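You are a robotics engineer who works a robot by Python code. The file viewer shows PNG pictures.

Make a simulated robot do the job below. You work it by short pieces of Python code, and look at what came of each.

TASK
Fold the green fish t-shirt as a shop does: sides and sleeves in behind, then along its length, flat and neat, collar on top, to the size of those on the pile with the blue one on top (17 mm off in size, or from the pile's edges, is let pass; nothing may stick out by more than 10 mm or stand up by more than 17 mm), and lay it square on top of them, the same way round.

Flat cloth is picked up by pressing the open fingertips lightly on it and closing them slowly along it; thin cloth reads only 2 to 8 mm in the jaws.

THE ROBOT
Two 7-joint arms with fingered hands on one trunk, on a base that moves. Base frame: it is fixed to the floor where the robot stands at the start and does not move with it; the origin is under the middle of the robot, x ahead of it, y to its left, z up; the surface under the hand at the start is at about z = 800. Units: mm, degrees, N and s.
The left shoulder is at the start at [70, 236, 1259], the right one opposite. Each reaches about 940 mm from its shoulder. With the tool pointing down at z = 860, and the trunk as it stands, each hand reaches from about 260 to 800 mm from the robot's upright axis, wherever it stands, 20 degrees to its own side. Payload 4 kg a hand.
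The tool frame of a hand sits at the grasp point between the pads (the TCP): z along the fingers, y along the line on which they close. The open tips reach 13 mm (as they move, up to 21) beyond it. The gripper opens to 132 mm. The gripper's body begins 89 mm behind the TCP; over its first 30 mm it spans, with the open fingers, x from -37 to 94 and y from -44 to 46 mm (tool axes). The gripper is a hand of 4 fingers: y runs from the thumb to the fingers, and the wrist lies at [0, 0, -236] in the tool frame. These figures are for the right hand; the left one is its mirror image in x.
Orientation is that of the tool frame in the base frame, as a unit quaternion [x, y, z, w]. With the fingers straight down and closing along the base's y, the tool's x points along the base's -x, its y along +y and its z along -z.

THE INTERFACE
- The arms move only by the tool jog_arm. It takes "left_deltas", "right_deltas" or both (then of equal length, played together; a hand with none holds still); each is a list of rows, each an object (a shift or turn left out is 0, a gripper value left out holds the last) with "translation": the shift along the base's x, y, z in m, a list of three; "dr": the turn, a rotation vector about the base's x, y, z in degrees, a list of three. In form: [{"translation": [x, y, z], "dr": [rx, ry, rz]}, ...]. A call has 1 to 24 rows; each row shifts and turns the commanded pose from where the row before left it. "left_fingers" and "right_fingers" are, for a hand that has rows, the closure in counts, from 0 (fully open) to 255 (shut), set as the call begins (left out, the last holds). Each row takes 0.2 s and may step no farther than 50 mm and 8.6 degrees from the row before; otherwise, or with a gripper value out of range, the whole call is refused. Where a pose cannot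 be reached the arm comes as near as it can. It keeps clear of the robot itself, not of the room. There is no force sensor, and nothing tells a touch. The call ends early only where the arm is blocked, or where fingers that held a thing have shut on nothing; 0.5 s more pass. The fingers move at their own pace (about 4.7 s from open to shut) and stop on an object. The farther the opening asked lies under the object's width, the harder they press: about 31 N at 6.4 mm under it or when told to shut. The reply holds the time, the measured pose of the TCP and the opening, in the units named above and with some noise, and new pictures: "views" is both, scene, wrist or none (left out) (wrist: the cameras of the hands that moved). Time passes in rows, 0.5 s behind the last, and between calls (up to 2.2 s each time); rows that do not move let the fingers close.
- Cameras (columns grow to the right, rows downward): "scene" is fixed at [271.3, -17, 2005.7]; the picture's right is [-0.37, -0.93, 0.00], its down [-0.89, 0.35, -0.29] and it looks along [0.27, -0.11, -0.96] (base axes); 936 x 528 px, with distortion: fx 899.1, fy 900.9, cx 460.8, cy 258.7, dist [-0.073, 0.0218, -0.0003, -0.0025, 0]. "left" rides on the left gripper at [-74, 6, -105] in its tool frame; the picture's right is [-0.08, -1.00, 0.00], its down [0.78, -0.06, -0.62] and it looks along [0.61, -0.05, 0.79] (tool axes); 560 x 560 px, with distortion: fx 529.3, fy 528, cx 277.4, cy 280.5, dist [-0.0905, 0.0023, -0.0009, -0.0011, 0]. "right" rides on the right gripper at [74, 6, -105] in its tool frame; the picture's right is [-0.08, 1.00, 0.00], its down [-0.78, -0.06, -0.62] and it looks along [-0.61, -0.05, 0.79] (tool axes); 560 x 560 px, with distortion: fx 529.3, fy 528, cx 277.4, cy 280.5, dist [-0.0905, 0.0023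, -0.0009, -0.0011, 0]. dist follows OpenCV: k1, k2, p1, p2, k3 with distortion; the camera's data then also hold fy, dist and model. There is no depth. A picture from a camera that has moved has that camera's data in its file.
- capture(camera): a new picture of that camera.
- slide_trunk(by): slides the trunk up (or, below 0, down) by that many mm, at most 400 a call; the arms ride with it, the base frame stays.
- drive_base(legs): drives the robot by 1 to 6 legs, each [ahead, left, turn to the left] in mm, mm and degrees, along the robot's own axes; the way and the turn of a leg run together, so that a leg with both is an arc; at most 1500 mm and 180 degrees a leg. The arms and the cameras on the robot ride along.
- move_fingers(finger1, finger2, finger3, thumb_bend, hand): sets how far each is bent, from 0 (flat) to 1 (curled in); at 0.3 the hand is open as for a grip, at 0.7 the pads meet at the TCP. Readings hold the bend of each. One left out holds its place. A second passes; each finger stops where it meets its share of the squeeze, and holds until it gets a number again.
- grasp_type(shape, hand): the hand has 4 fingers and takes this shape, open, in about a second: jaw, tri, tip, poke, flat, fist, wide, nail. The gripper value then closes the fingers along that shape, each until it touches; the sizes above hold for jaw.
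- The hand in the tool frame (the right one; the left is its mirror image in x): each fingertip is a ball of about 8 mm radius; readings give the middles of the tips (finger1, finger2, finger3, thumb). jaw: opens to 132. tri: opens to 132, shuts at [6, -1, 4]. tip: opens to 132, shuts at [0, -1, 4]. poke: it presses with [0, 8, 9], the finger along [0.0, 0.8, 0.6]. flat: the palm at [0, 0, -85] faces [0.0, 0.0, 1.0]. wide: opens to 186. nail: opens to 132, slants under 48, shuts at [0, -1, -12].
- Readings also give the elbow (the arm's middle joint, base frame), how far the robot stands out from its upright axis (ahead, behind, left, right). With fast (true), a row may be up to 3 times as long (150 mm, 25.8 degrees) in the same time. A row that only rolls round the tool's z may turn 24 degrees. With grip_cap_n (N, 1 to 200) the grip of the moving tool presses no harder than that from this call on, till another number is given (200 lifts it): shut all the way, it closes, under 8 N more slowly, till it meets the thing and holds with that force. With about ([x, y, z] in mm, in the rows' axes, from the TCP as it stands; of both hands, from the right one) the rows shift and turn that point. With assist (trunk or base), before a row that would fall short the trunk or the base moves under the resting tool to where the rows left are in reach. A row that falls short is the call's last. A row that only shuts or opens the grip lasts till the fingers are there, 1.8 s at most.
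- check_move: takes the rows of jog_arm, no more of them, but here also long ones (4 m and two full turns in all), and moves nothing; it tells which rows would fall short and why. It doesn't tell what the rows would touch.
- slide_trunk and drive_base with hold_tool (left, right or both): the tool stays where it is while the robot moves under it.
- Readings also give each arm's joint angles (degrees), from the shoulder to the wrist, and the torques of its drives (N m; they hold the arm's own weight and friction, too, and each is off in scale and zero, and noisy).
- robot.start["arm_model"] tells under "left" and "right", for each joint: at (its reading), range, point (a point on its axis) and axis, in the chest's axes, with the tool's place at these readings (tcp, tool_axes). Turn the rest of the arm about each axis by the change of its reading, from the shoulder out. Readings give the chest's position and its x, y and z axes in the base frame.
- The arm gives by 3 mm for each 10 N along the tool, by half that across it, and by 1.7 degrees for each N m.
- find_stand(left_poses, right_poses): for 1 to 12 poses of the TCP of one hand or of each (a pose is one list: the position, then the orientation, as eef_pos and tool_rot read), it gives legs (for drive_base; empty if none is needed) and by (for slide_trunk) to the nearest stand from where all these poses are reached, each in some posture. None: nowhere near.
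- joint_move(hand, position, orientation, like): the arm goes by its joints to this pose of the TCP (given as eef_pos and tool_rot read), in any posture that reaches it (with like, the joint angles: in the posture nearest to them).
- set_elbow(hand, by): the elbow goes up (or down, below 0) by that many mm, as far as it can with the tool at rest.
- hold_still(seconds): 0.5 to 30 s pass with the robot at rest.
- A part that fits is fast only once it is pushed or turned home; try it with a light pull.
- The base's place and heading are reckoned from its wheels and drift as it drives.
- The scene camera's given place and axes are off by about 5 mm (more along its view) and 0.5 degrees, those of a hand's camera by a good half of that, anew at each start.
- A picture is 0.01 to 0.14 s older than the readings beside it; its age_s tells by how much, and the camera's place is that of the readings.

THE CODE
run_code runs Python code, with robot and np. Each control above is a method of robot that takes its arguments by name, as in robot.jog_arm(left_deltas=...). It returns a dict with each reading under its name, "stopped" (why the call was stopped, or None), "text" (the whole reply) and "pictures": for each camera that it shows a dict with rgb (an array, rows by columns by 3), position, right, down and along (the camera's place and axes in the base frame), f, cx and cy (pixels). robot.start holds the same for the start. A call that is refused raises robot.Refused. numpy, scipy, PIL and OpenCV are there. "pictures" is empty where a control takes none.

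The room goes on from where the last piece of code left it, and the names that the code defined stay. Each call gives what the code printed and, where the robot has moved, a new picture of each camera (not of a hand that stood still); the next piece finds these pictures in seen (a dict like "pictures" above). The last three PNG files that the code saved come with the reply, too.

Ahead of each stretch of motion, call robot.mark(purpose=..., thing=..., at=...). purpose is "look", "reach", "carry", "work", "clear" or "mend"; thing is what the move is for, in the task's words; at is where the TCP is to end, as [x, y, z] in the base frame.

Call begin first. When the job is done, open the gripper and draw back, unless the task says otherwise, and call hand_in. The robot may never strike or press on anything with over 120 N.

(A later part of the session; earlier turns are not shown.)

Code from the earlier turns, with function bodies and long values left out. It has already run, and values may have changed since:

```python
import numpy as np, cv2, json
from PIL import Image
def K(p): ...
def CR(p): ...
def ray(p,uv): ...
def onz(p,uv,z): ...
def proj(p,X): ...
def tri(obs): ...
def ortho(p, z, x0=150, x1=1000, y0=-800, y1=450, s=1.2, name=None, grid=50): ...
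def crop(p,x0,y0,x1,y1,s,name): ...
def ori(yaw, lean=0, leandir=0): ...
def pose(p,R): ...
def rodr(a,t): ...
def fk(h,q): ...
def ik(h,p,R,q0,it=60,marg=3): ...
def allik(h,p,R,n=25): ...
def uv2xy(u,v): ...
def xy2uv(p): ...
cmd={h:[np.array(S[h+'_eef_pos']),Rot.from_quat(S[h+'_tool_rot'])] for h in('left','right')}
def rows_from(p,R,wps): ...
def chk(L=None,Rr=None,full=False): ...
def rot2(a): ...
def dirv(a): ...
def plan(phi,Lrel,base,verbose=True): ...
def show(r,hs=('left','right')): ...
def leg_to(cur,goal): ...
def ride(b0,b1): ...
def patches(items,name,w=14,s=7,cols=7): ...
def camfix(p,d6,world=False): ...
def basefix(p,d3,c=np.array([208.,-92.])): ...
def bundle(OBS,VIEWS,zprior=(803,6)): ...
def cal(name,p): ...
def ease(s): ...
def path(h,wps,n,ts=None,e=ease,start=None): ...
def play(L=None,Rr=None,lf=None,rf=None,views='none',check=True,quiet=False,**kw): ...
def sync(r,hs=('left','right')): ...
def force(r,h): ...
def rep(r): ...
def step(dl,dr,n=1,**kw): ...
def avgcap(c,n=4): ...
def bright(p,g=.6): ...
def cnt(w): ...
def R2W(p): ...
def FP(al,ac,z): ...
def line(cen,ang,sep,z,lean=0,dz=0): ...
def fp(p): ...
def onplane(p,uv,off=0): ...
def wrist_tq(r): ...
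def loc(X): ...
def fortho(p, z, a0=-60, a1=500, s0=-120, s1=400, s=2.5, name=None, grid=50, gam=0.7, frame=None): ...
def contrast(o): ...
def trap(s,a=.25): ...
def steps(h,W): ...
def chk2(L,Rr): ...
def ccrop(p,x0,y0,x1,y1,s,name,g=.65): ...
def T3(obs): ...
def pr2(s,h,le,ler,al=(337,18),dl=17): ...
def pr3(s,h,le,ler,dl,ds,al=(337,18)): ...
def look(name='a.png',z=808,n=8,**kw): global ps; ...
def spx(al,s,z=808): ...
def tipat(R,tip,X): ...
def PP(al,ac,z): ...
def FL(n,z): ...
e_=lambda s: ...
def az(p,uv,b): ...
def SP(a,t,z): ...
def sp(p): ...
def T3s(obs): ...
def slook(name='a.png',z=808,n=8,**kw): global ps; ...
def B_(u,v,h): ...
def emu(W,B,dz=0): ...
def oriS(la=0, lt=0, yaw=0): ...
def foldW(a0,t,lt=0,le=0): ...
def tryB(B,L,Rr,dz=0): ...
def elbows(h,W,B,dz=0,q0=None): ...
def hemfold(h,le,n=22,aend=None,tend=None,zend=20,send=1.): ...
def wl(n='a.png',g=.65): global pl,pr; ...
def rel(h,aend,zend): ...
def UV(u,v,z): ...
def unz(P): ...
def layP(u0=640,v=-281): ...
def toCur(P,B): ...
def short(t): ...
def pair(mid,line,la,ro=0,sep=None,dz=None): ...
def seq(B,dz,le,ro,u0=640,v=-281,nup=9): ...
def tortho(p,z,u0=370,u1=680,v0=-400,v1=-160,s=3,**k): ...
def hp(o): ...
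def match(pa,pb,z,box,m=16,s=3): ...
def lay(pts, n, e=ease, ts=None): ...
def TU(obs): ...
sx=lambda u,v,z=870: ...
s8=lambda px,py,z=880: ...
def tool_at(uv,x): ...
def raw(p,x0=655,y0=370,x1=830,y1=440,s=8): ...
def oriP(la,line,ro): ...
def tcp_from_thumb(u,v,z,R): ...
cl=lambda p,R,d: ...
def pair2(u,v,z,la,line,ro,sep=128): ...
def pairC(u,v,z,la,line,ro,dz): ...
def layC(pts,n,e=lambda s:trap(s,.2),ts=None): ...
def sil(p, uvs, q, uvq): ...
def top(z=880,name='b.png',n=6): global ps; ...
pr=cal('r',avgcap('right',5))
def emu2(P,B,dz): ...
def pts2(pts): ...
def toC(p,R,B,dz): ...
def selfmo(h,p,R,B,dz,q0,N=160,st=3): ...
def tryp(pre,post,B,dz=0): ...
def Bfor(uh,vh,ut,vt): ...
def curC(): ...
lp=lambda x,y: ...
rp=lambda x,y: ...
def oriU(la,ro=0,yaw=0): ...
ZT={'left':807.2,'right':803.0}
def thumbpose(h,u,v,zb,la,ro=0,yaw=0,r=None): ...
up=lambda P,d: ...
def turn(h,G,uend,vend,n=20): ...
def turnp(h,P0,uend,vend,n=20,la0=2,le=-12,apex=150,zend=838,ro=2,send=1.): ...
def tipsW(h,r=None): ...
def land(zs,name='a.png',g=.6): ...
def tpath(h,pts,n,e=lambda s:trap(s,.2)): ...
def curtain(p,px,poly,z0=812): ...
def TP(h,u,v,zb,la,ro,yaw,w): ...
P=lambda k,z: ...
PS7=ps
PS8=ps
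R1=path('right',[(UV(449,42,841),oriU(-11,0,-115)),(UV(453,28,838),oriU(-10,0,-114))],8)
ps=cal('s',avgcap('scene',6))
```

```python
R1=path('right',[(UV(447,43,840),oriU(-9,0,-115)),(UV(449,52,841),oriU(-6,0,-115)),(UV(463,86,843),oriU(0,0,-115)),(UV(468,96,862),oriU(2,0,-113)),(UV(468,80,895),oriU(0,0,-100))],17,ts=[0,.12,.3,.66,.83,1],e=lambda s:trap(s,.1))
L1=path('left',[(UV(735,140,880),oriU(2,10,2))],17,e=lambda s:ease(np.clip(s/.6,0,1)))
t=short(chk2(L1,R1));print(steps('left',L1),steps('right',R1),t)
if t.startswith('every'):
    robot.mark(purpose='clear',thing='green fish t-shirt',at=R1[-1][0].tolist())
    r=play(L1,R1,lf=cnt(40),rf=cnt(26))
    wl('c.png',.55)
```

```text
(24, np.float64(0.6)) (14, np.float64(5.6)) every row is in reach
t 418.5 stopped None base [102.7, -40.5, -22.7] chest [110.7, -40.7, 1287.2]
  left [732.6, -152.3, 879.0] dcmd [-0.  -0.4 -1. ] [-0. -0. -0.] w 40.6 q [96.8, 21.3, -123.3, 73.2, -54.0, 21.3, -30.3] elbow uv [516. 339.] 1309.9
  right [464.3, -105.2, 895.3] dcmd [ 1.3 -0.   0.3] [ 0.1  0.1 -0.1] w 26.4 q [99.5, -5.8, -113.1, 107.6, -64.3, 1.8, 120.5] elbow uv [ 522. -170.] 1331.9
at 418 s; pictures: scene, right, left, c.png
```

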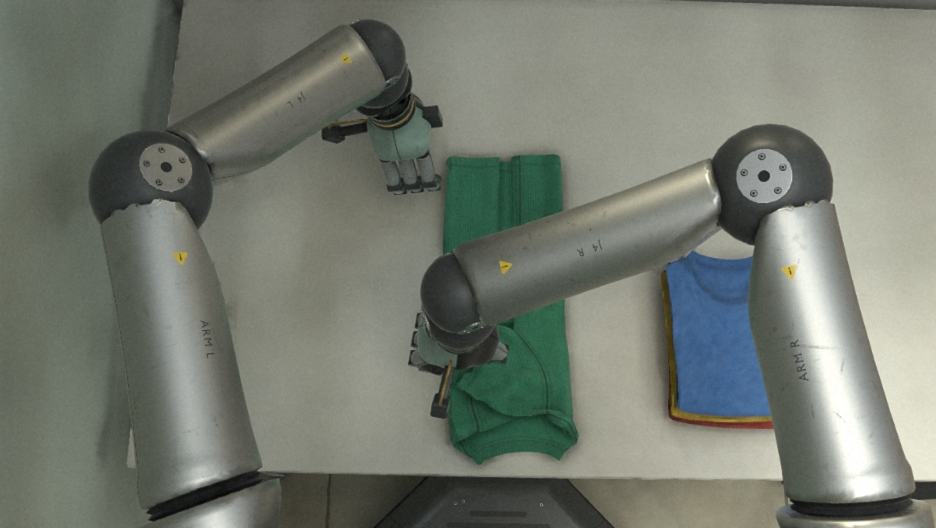

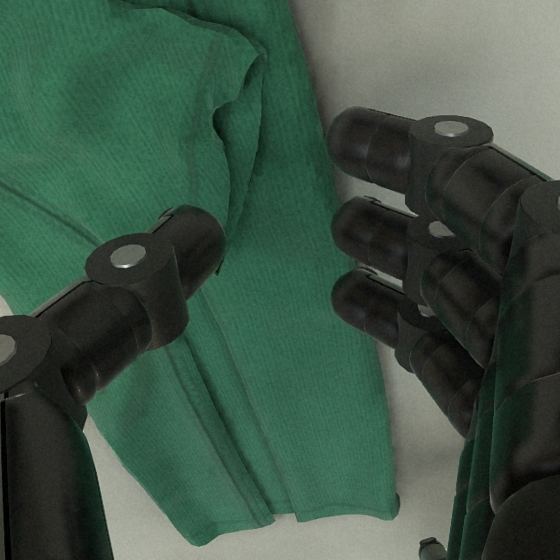

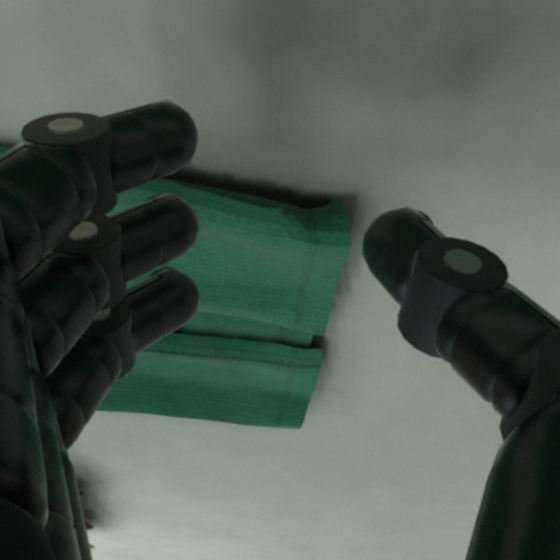

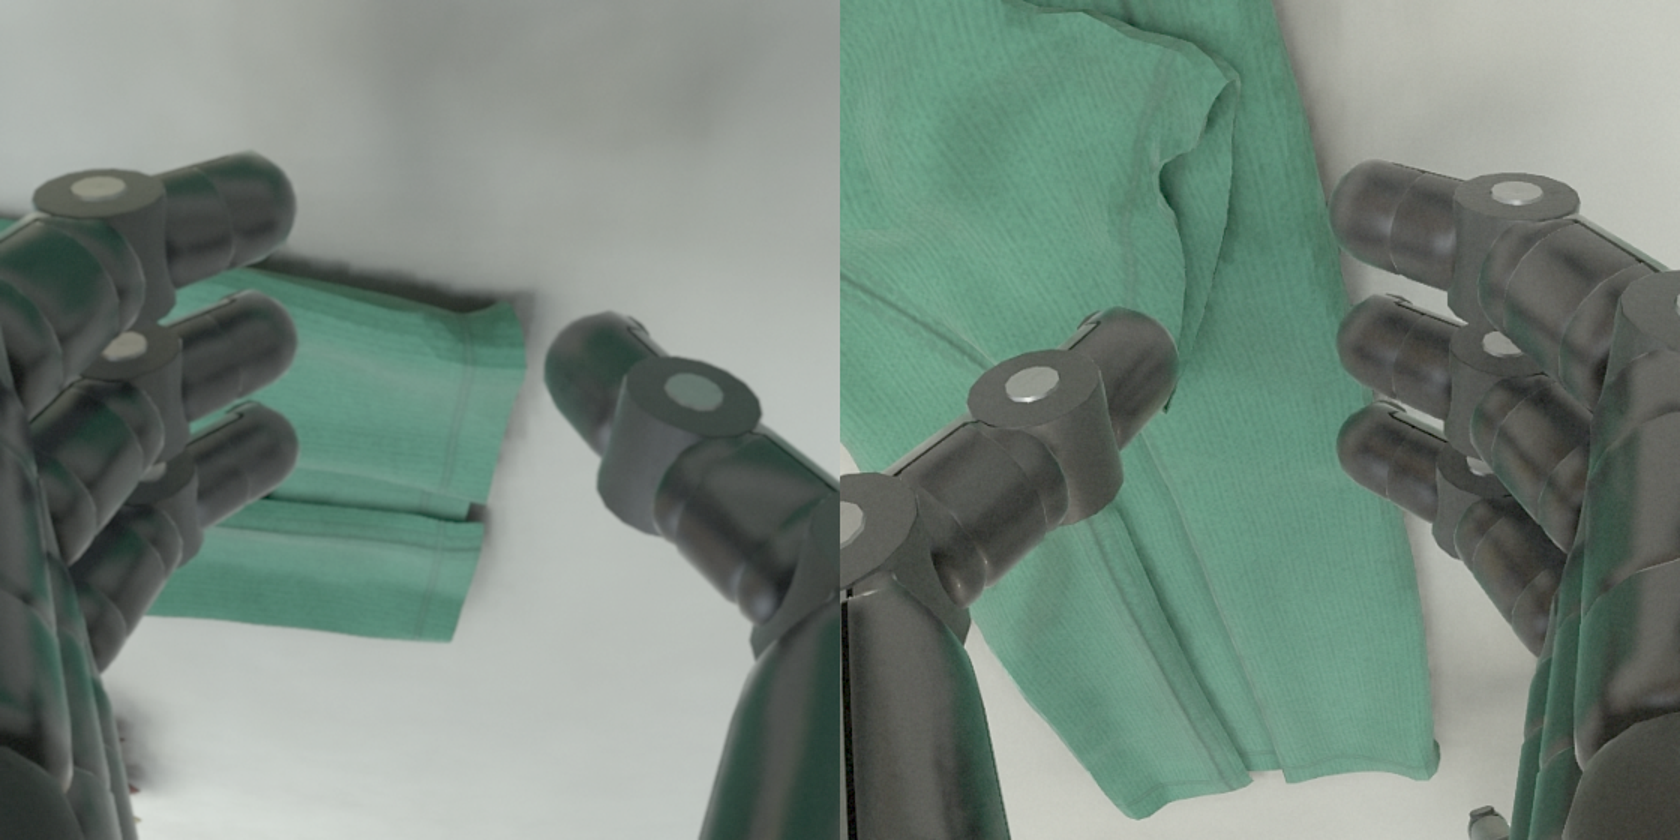

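```python
ps=cal('s',avgcap('scene',8));PS9=ps
Image.fromarray(contrast(tortho(ps,818,u0=330,u1=540,v0=-110,v1=120,s=5))).save('b.png')
R1=path('right',[(UV(450,-10,895),oriU(0,-3,-50)),(UV(425,-75,875),oriU(0,-14,0))],17,e=lambda s:trap(s,.15))
print(steps('right',R1),short(chk2(None,R1)))
robot.mark(purpose='mend',thing='green fish t-shirt',at=R1[-1][0].tolist())
r=play(None,R1,rf=cnt(40))
wl('c.png',.55)
ps=cal('s',avgcap('scene',8))
Image.fromarray(contrast(tortho(ps,815,u0=320,u1=810,v0=-120,v1=140,s=2.6))).save('a.png')
```

```text
(12, np.float64(8.4)) every row is in reach
t 423.0 stopped None base [102.7, -40.5, -22.7] chest [110.2, -41.8, 1288.2]
  left [732.1, -153.1, 879.1] dcmd [-0.5 -1.2 -0.9] [-0. -0. -0.] w 40.6 q [96.6, 21.2, -123.3, 73.0, -54.0, 21.3, -30.3] elbow uv [517. 339.] 1309.8
  right [364.5, -231.9, 874.3] dcmd [ 0.6  0.  -0.7] [-0.1  0.  -0.2] w 39.8 q [97.0, 31.6, -124.9, 136.0, -48.6, -18.7, 2.4] elbow uv [ 490. -393.] 1308.0
at 423 s; pictures: scene, right, b.png, c.png, a.png
```

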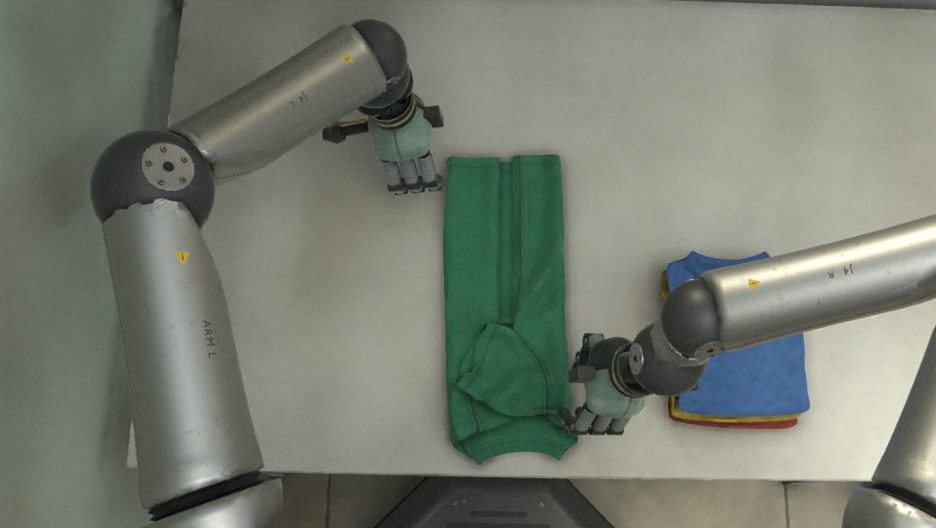

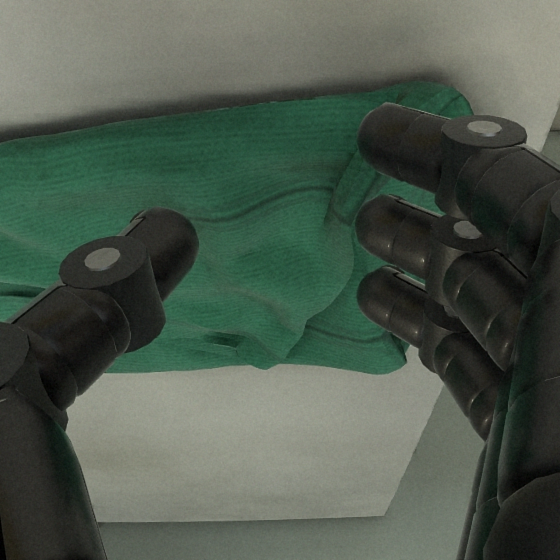

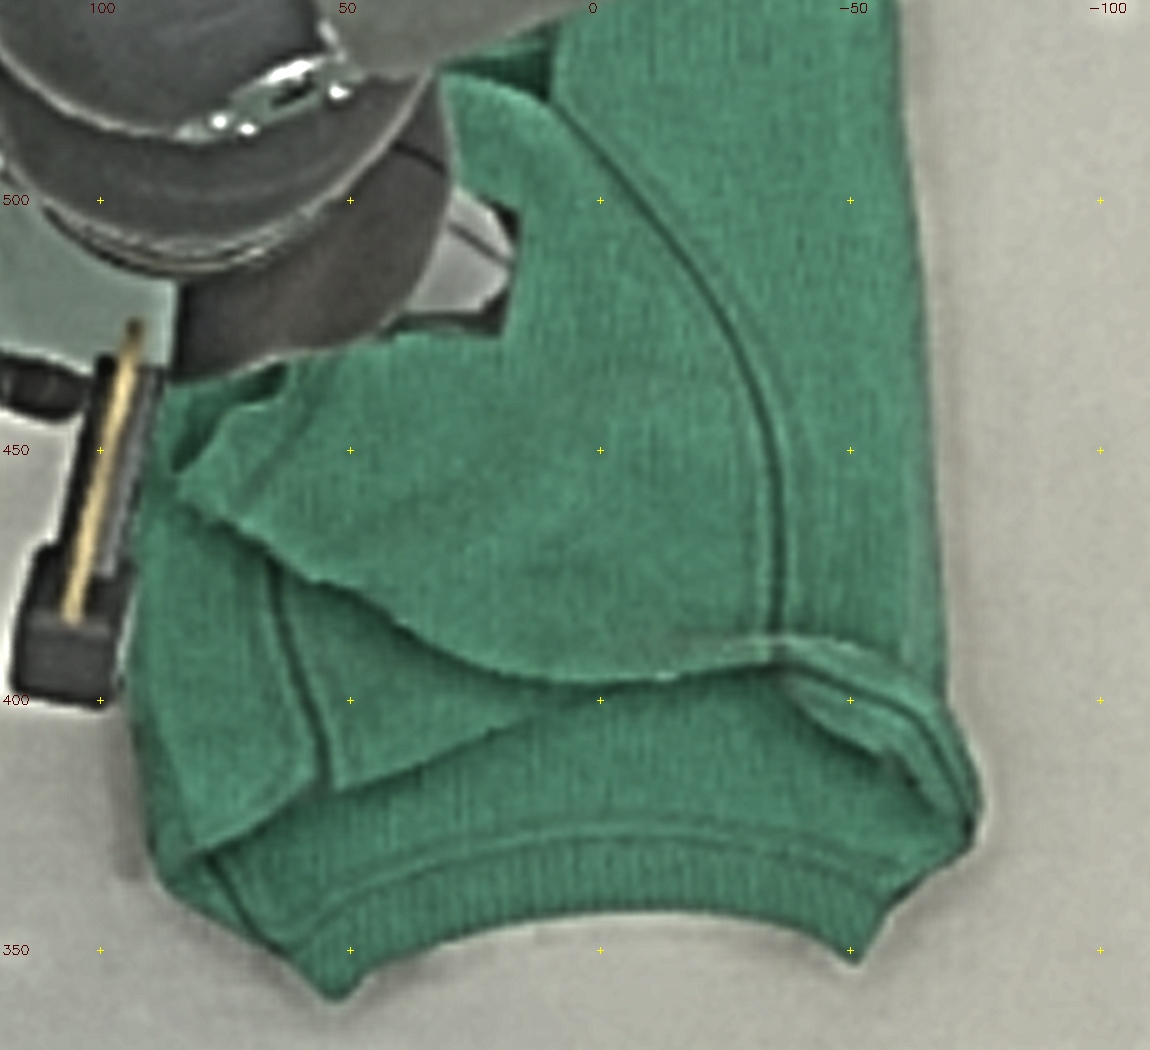

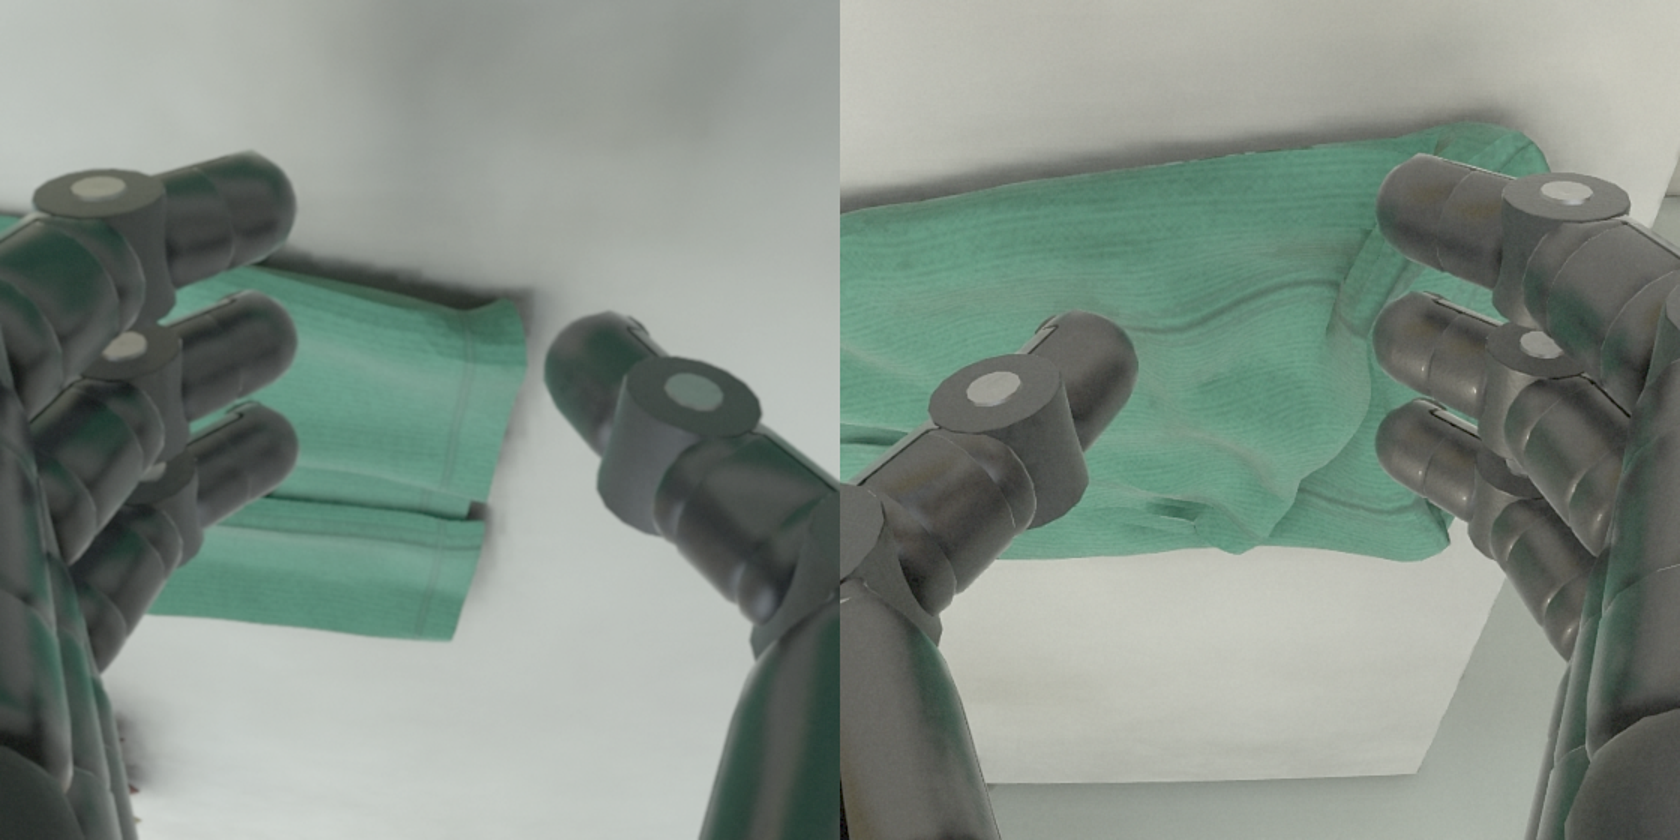

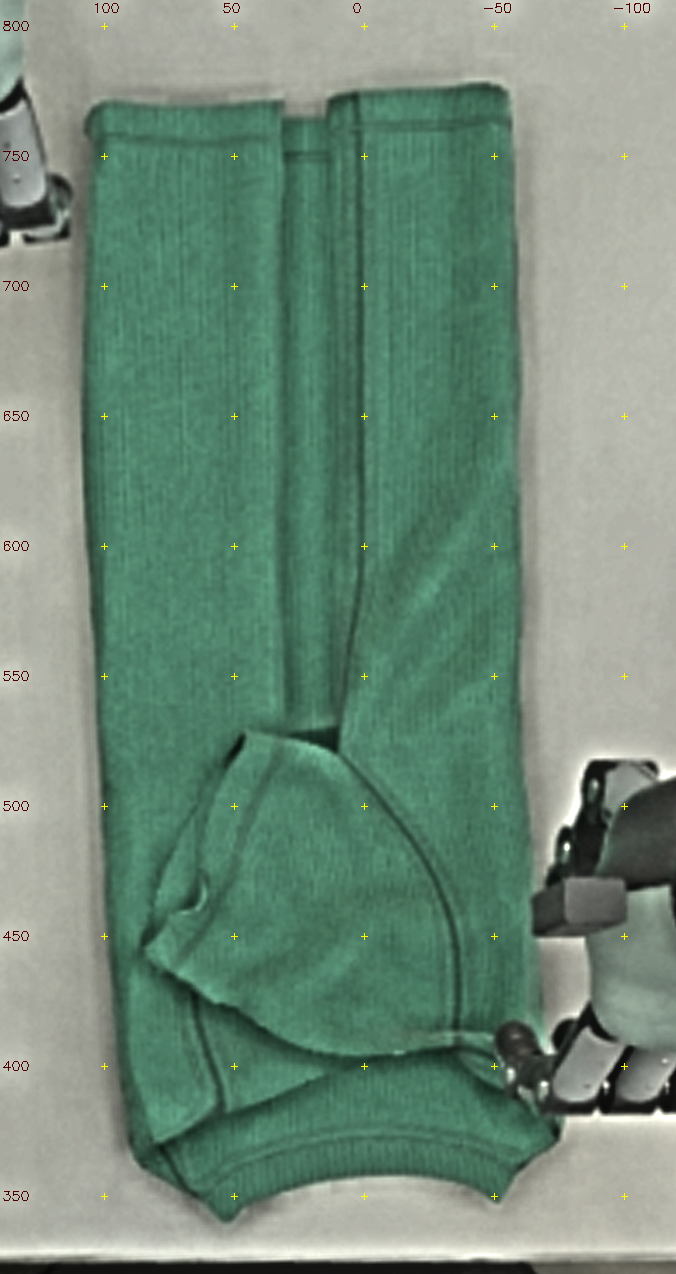

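```python
print('junction',TU([(pr,rp(1360,335)),(PS9,proj(PS9,UV(409,-35,818))[0])]),'armhole mid',TU([(pr,rp(1270,285)),(PS9,proj(PS9,UV(432,-36,818))[0])]))
print('cuff corner',TU([(pr,rp(1240,552)),(ps,sx(447,85,815))]),'L corner',TU([(pr,rp(1447,545)),(ps,sx(365,88,815))]))
ccrop(pr,250,60,500,300,5,'c.png',.55)
```

```text
junction ([406.1, -34.0], np.float64(830.7), [1.3, 1.3]) armhole mid ([429.0, -36.7], np.float64(815.0), [3.4, 3.4])
cuff corner ([444.0, 85.0], np.float64(822.6), [1.8, 1.8]) L corner ([365.3, 88.2], np.float64(821.4), [0.9, 0.9])
at 423 s; pictures: c.png
```

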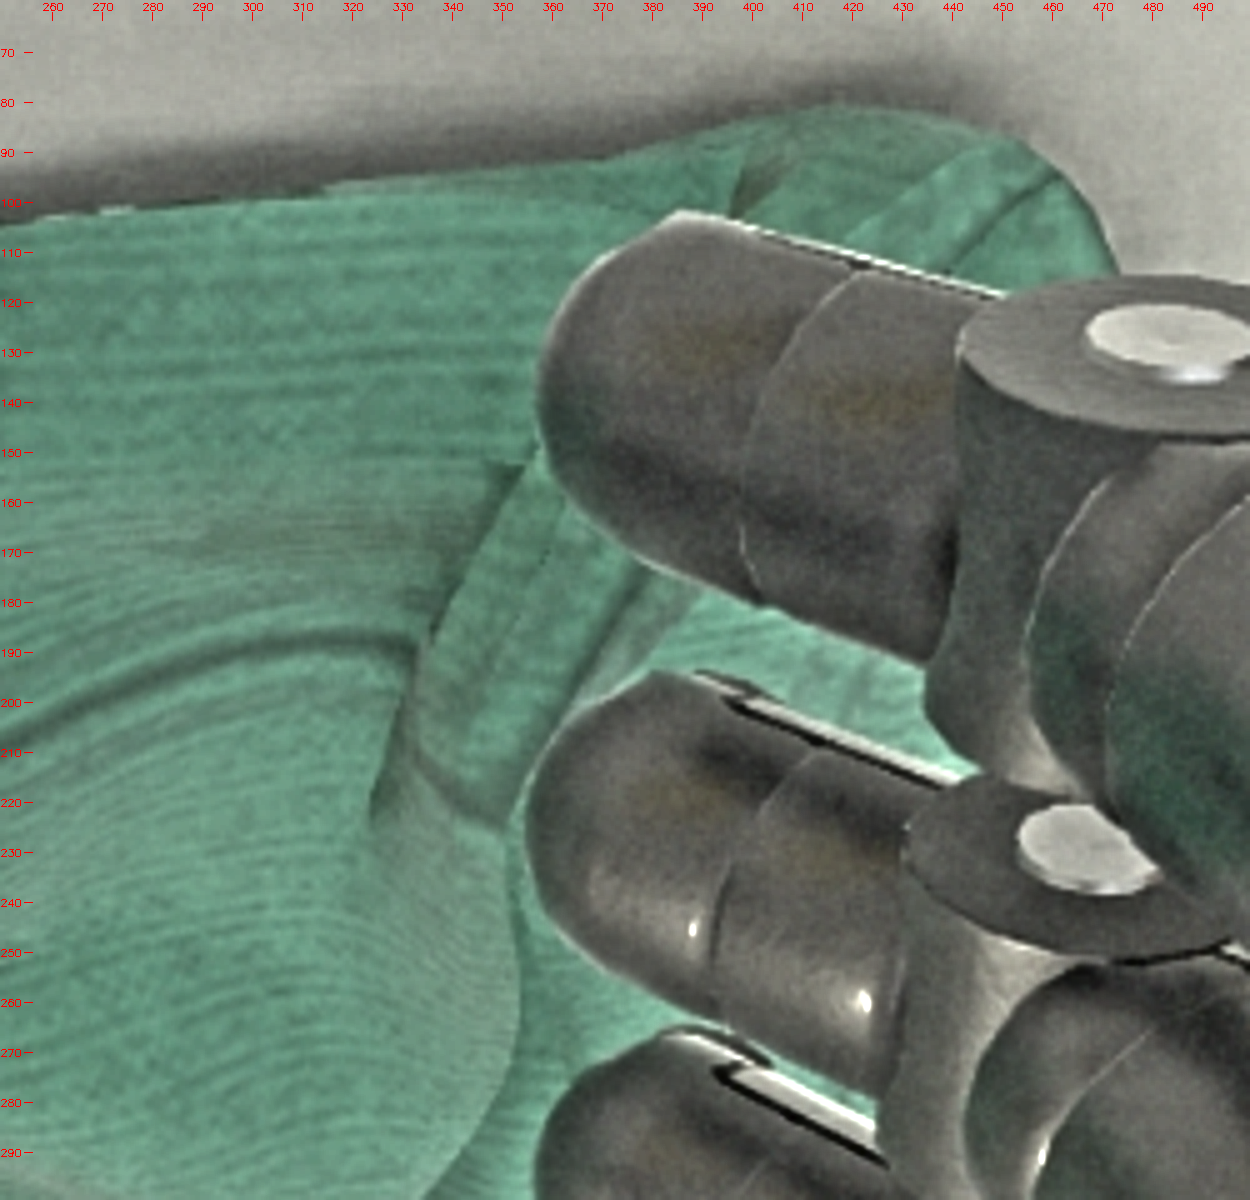

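```python
Rb_=oriU(-8,-4,0)
R1=path('right',[(UV(452,-52,846),Rb_),(UV(448,-47,835.5),Rb_),(UV(408,-49,834),Rb_),(UV(402,-50,848),Rb_),(UV(425,-58,880),oriU(-4,-6,0))],18,ts=[0,.24,.36,.72,.85,1],e=lambda s:trap(s,.1))
t=short(chk2(None,R1));print(steps('right',R1),t)
HL=TP('left',785,86,0,4.5,6,1,42);HR=TP('right',789,-36,0,4.5,-7,1,42)
if t.startswith('every'):
    r=play(None,R1,quiet=True)
    R2=path('right',[(UV(600,-60,900),oriU(0,-8,0)),up(HR,42)],14,e=lambda s:trap(s,.25));L2=path('left',[up(HL,42)],14)
    t=short(chk2(L2+[HL],R2+[HR]));print(steps('right',R2),t)
    if t.startswith('every'):
        robot.mark(purpose='reach',thing='green fish t-shirt',at=((HL[0]+HR[0])/2).tolist())
        r=play(L2,R2,lf=cnt(42),rf=cnt(42))
    wl('c.png',.55);land({'left':(815,807),'right':(811,803)})
    ps=cal('s',avgcap('scene',8));PS10=ps
    Image.fromarray(contrast(tortho(ps,815,u0=320,u1=640,v0=-120,v1=140,s=3.6))).save('b.png')
```

```text
(17, np.float64(4.2)) every row is in reach
(33, np.float64(1.0)) every row is in reach
t 431.0 stopped None base [102.7, -40.5, -22.7] chest [111.2, -42.1, 1284.7]
  left [729.5, -210.9, 862.9] dcmd [-0.6 -1.1 -0.6] [-0.2  0.1  0.2] w 42.1 q [93.4, 6.1, -126.0, 55.7, -57.9, 28.9, -31.4] elbow uv [532. 250.] 1287.0
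  right [686.7, -324.7, 858.5] dcmd [-0.1  0.2 -0.9] [-0.   0.2  0.2] w 41.8 q [92.3, -1.8, -130.7, 48.1, -54.7, 35.5, -33.5] elbow uv [ 528. -199.] 1279.0
at 431 s; pictures: scene, right, left, c.png, a.png, b.png
```

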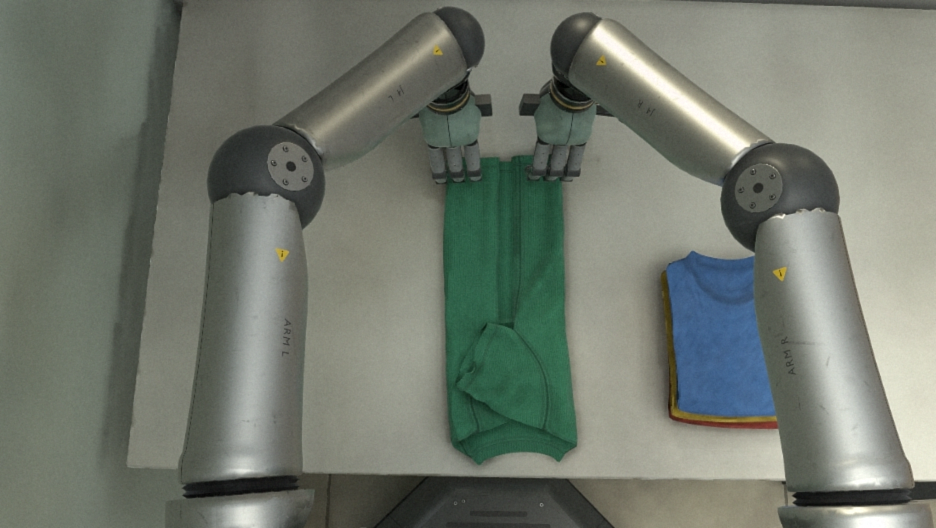

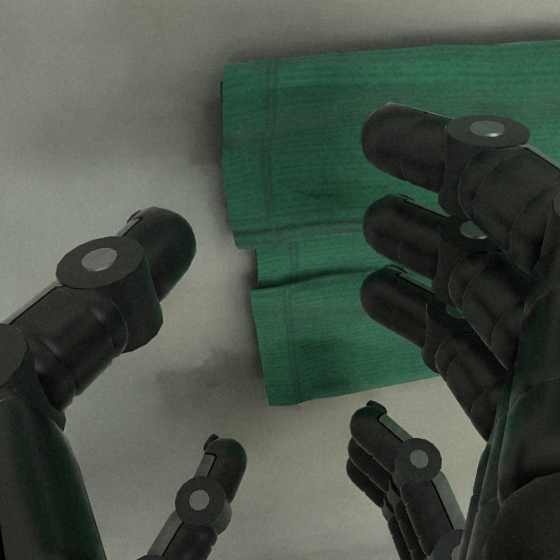

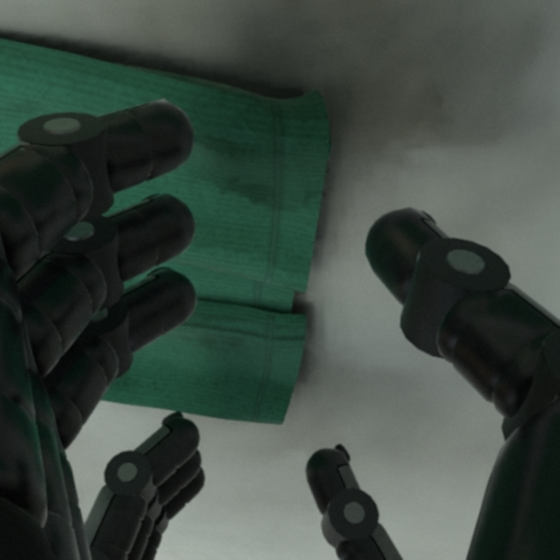

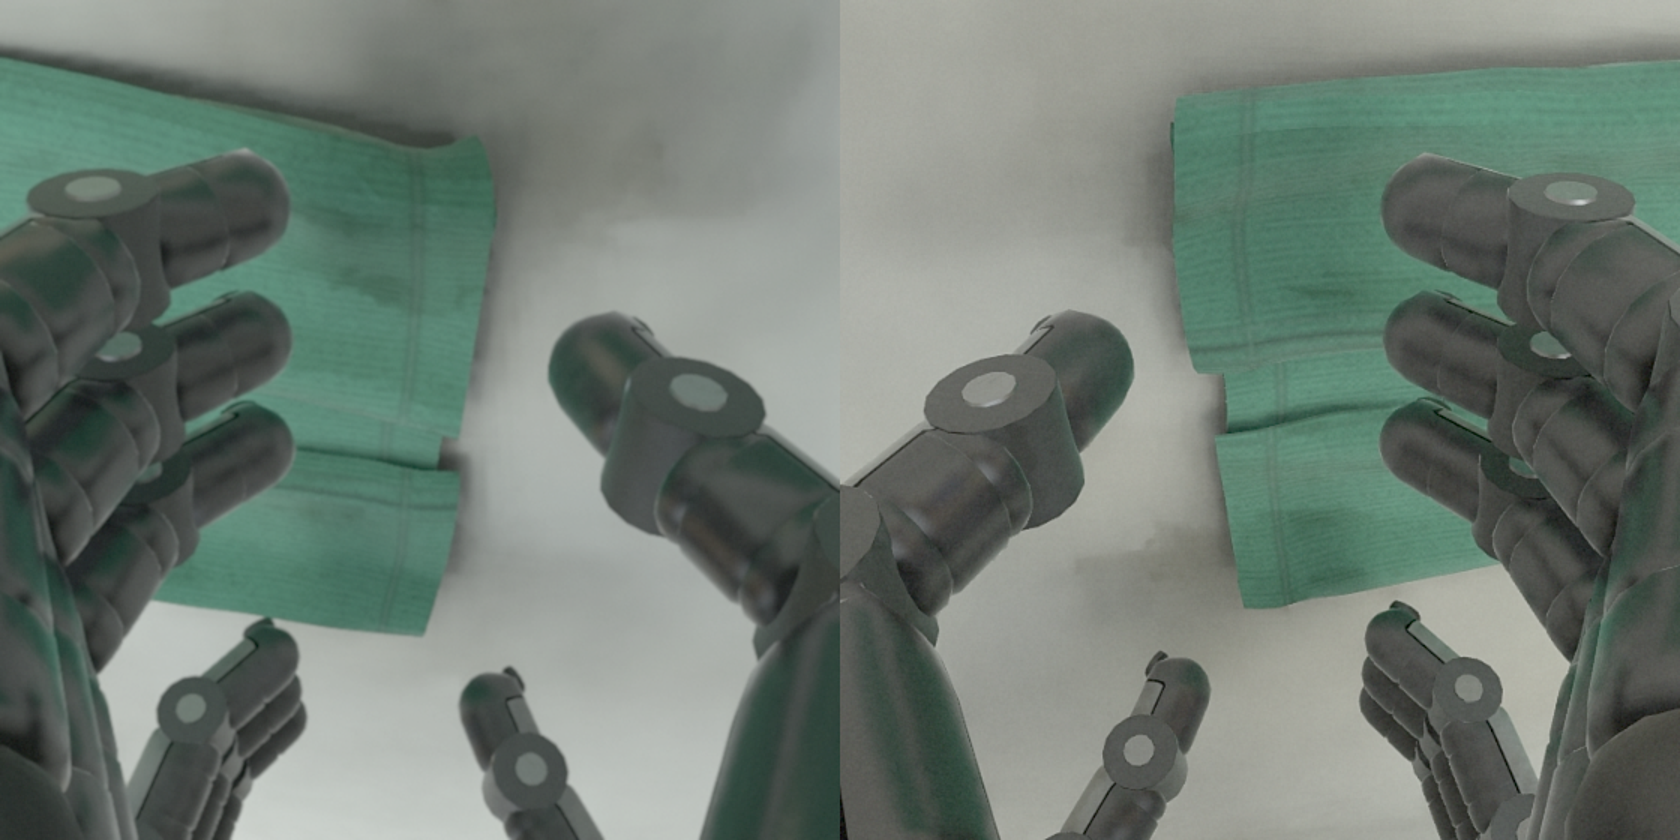

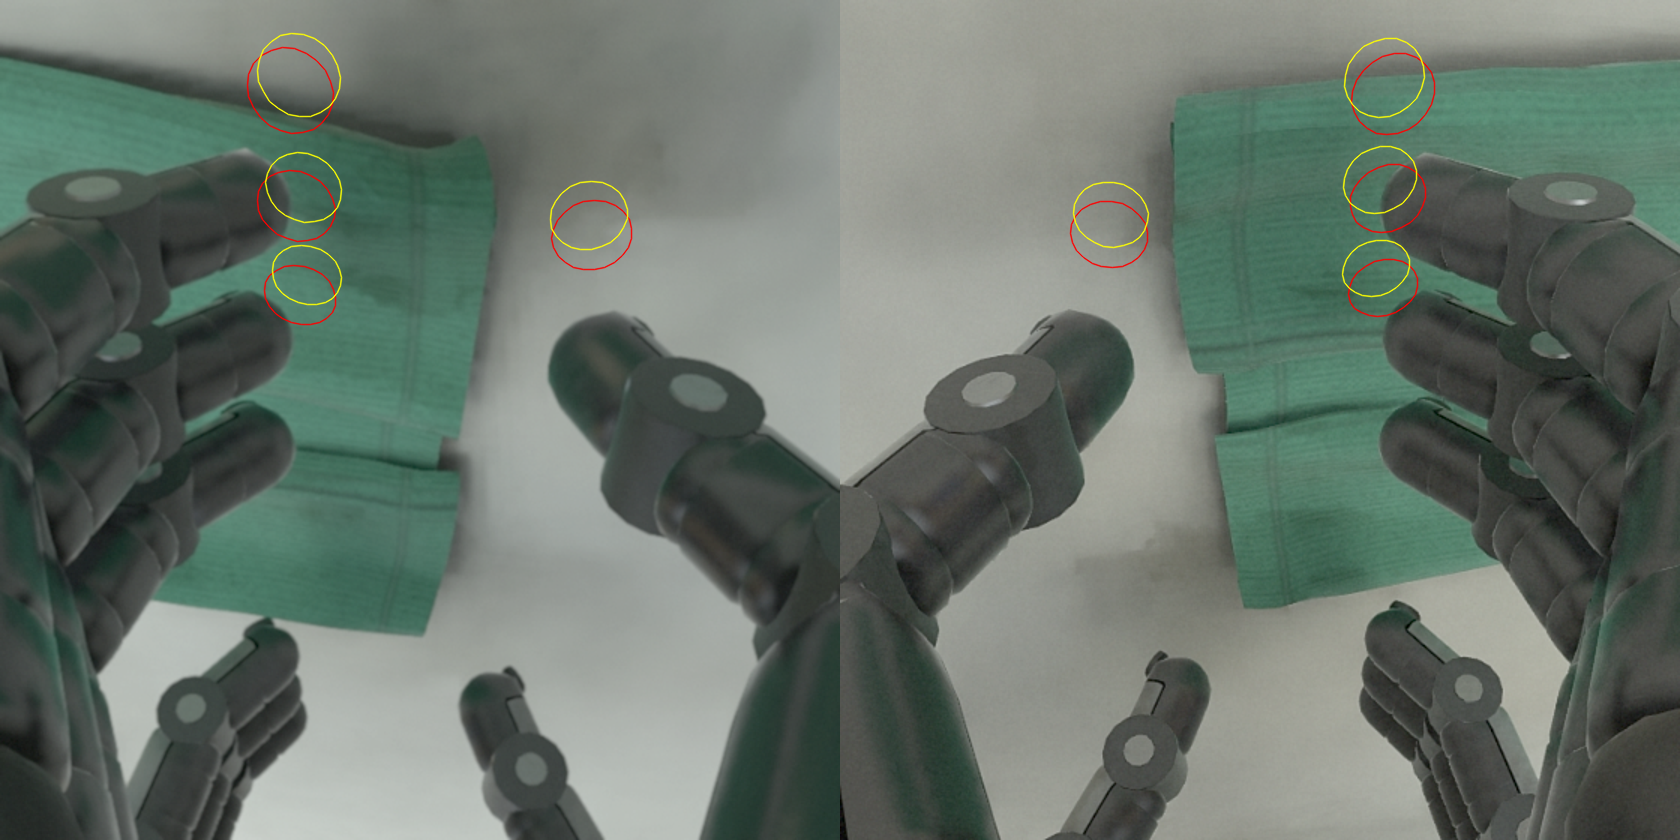

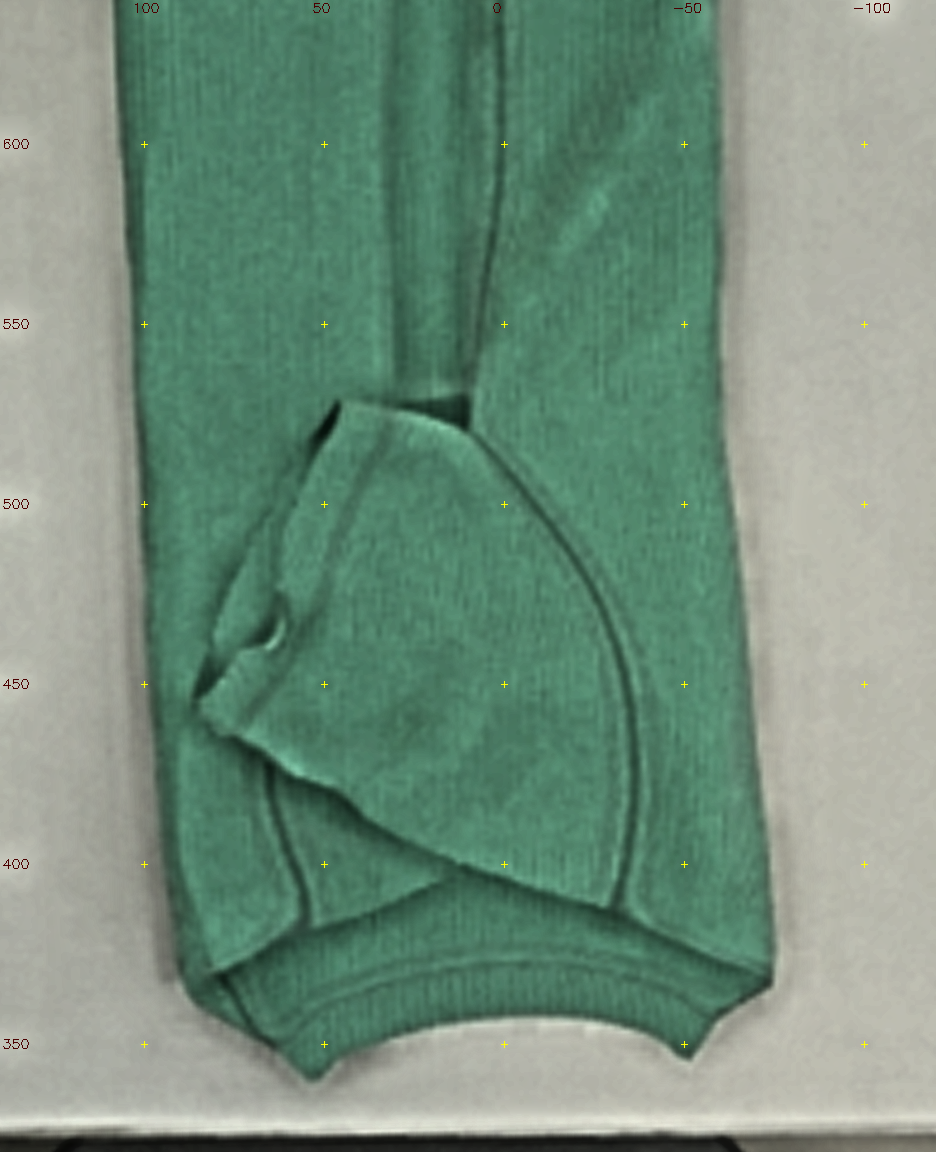

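```python
HL=TP('left',781,84.5,0,4.5,6,1,42);HR=TP('right',789,-37.5,0,4.5,-7,1,42)
L1=path('left',[up(HL,14),HL],8,ts=[0,.5,1]);R1=path('right',[up(HR,14),HR],8,ts=[0,.5,1])
r=play(L1,R1,quiet=True);rep(r)
for h in cmd: print(h,[(xy2uv(T).round(1).tolist(),round(T[2]-8-ZT[h],1)) for T in tipsW(h)],r[h+'_fingertips'])
wl('c.png',.55)
```

```text
l cmd 821.5 dz -0.0 tipz 4.5 w 42.1 tq [25.31  0.12  5.15 -2.42  0.06] | r cmd 817.4 dz 0.3 tipz 4.8 w 41.9 tq [20.04  0.58  4.38 -4.99  0.38] |
left [([720.4, 104.5], np.float64(0.9)), ([722.0, 80.9], np.float64(4.1)), ([723.3, 58.9], np.float64(5.6)), ([781.9, 84.4], np.float64(1.0))] [[-23.2, 29.0, 5.5], [0.7, 28.7, 4.6], [22.7, 28.5, 5.2], [0.0, -31.4, 2.8]]
right [([730.9, -61.5], np.float64(0.7)), ([730.3, -39.1], np.float64(4.2)), ([729.6, -16.1], np.float64(6.6)), ([788.9, -35.7], np.float64(1.3))] [[23.0, 29.3, 5.6], [0.3, 29.2, 4.9], [-22.8, 29.1, 5.4], [-0.8, -29.5, 3.1]]
at 433 s; pictures: scene, right, left, c.png
```

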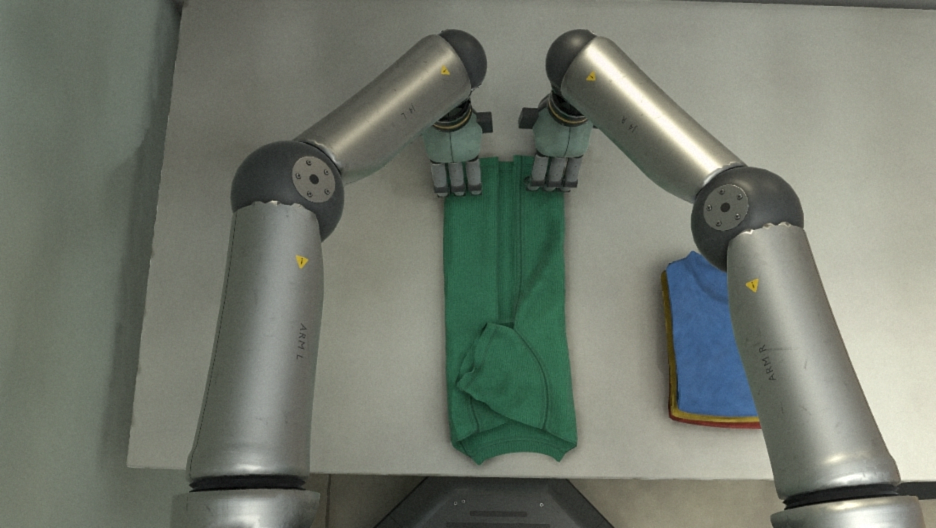

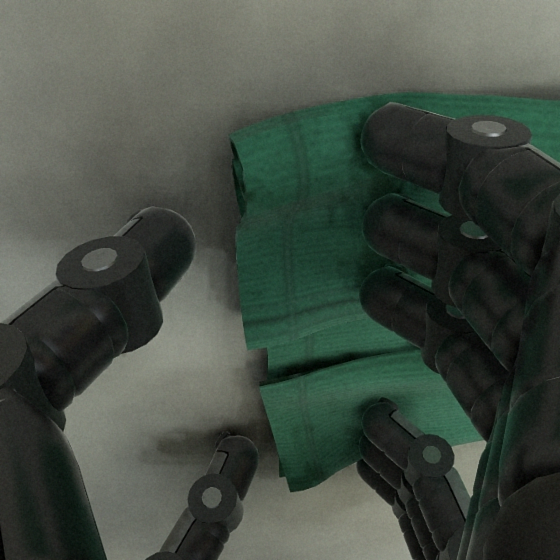

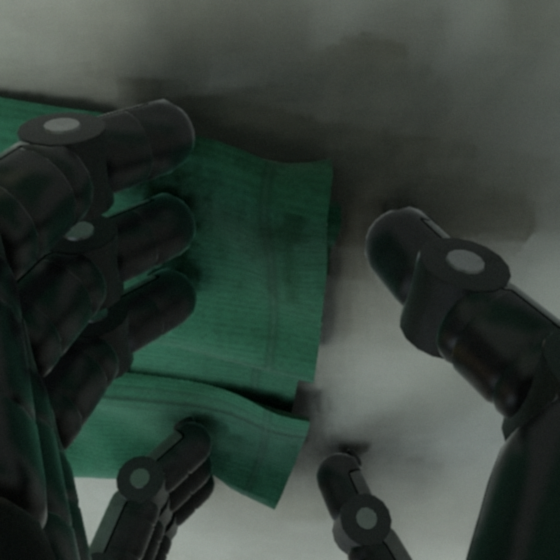

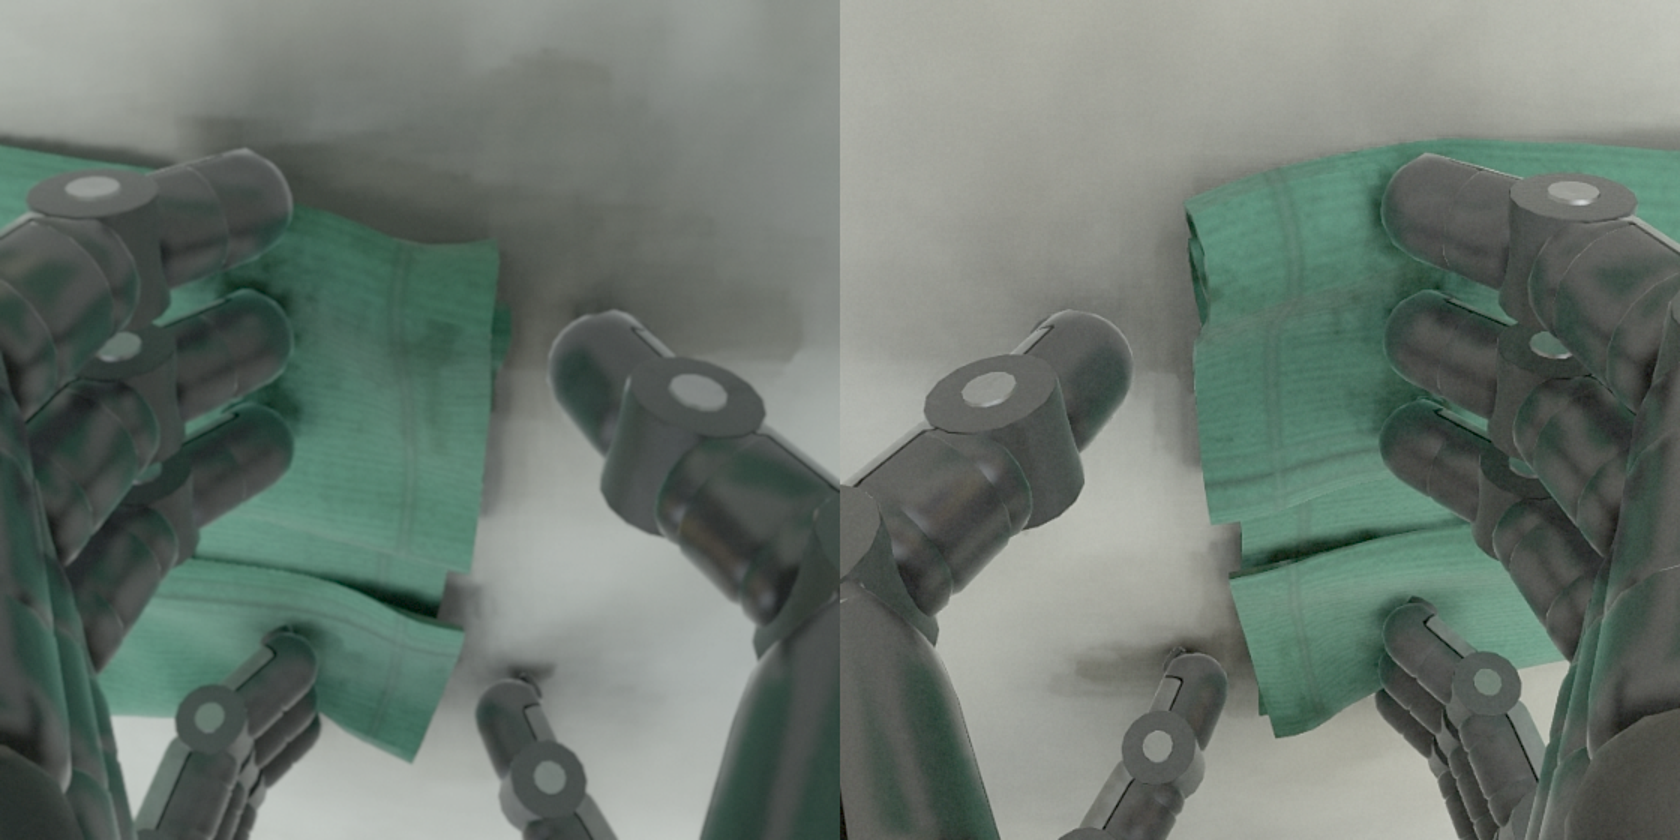

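```python
r=step([0,0,-1.5],[0,0,-3.],2);rep(r)
for h in cmd: print(h,[(xy2uv(T).round(1).tolist(),round(T[2]-8-ZT[h],1)) for T in tipsW(h)],r[h+'_fingertips'])
wl('c.png',.55)
```

```text
l cmd 820.0 dz 1.7 tipz 4.8 w 40.6 tq [23.05  0.57  4.79 -1.43  0.07] | r cmd 814.4 dz 2.7 tipz 4.8 w 42.9 tq [16.84  0.89  2.79 -4.74  0.28] |
left [([720.6, 104.4], np.float64(0.9)), ([722.2, 80.8], np.float64(4.1)), ([723.6, 58.9], np.float64(5.6)), ([780.7, 83.9], np.float64(0.6))] [[-23.2, 29.0, 5.5], [0.7, 28.7, 4.6], [22.7, 28.5, 5.2], [0.4, -29.9, 3.8]]
right [([730.8, -61.4], np.float64(-0.0)), ([730.2, -39.0], np.float64(3.5)), ([729.5, -16.0], np.float64(5.8)), ([788.8, -35.5], np.float64(0.9))] [[23.0, 29.3, 5.6], [0.3, 29.2, 4.9], [-22.8, 29.1, 5.4], [-0.8, -29.5, 3.1]]
at 434 s; pictures: scene, c.png
```

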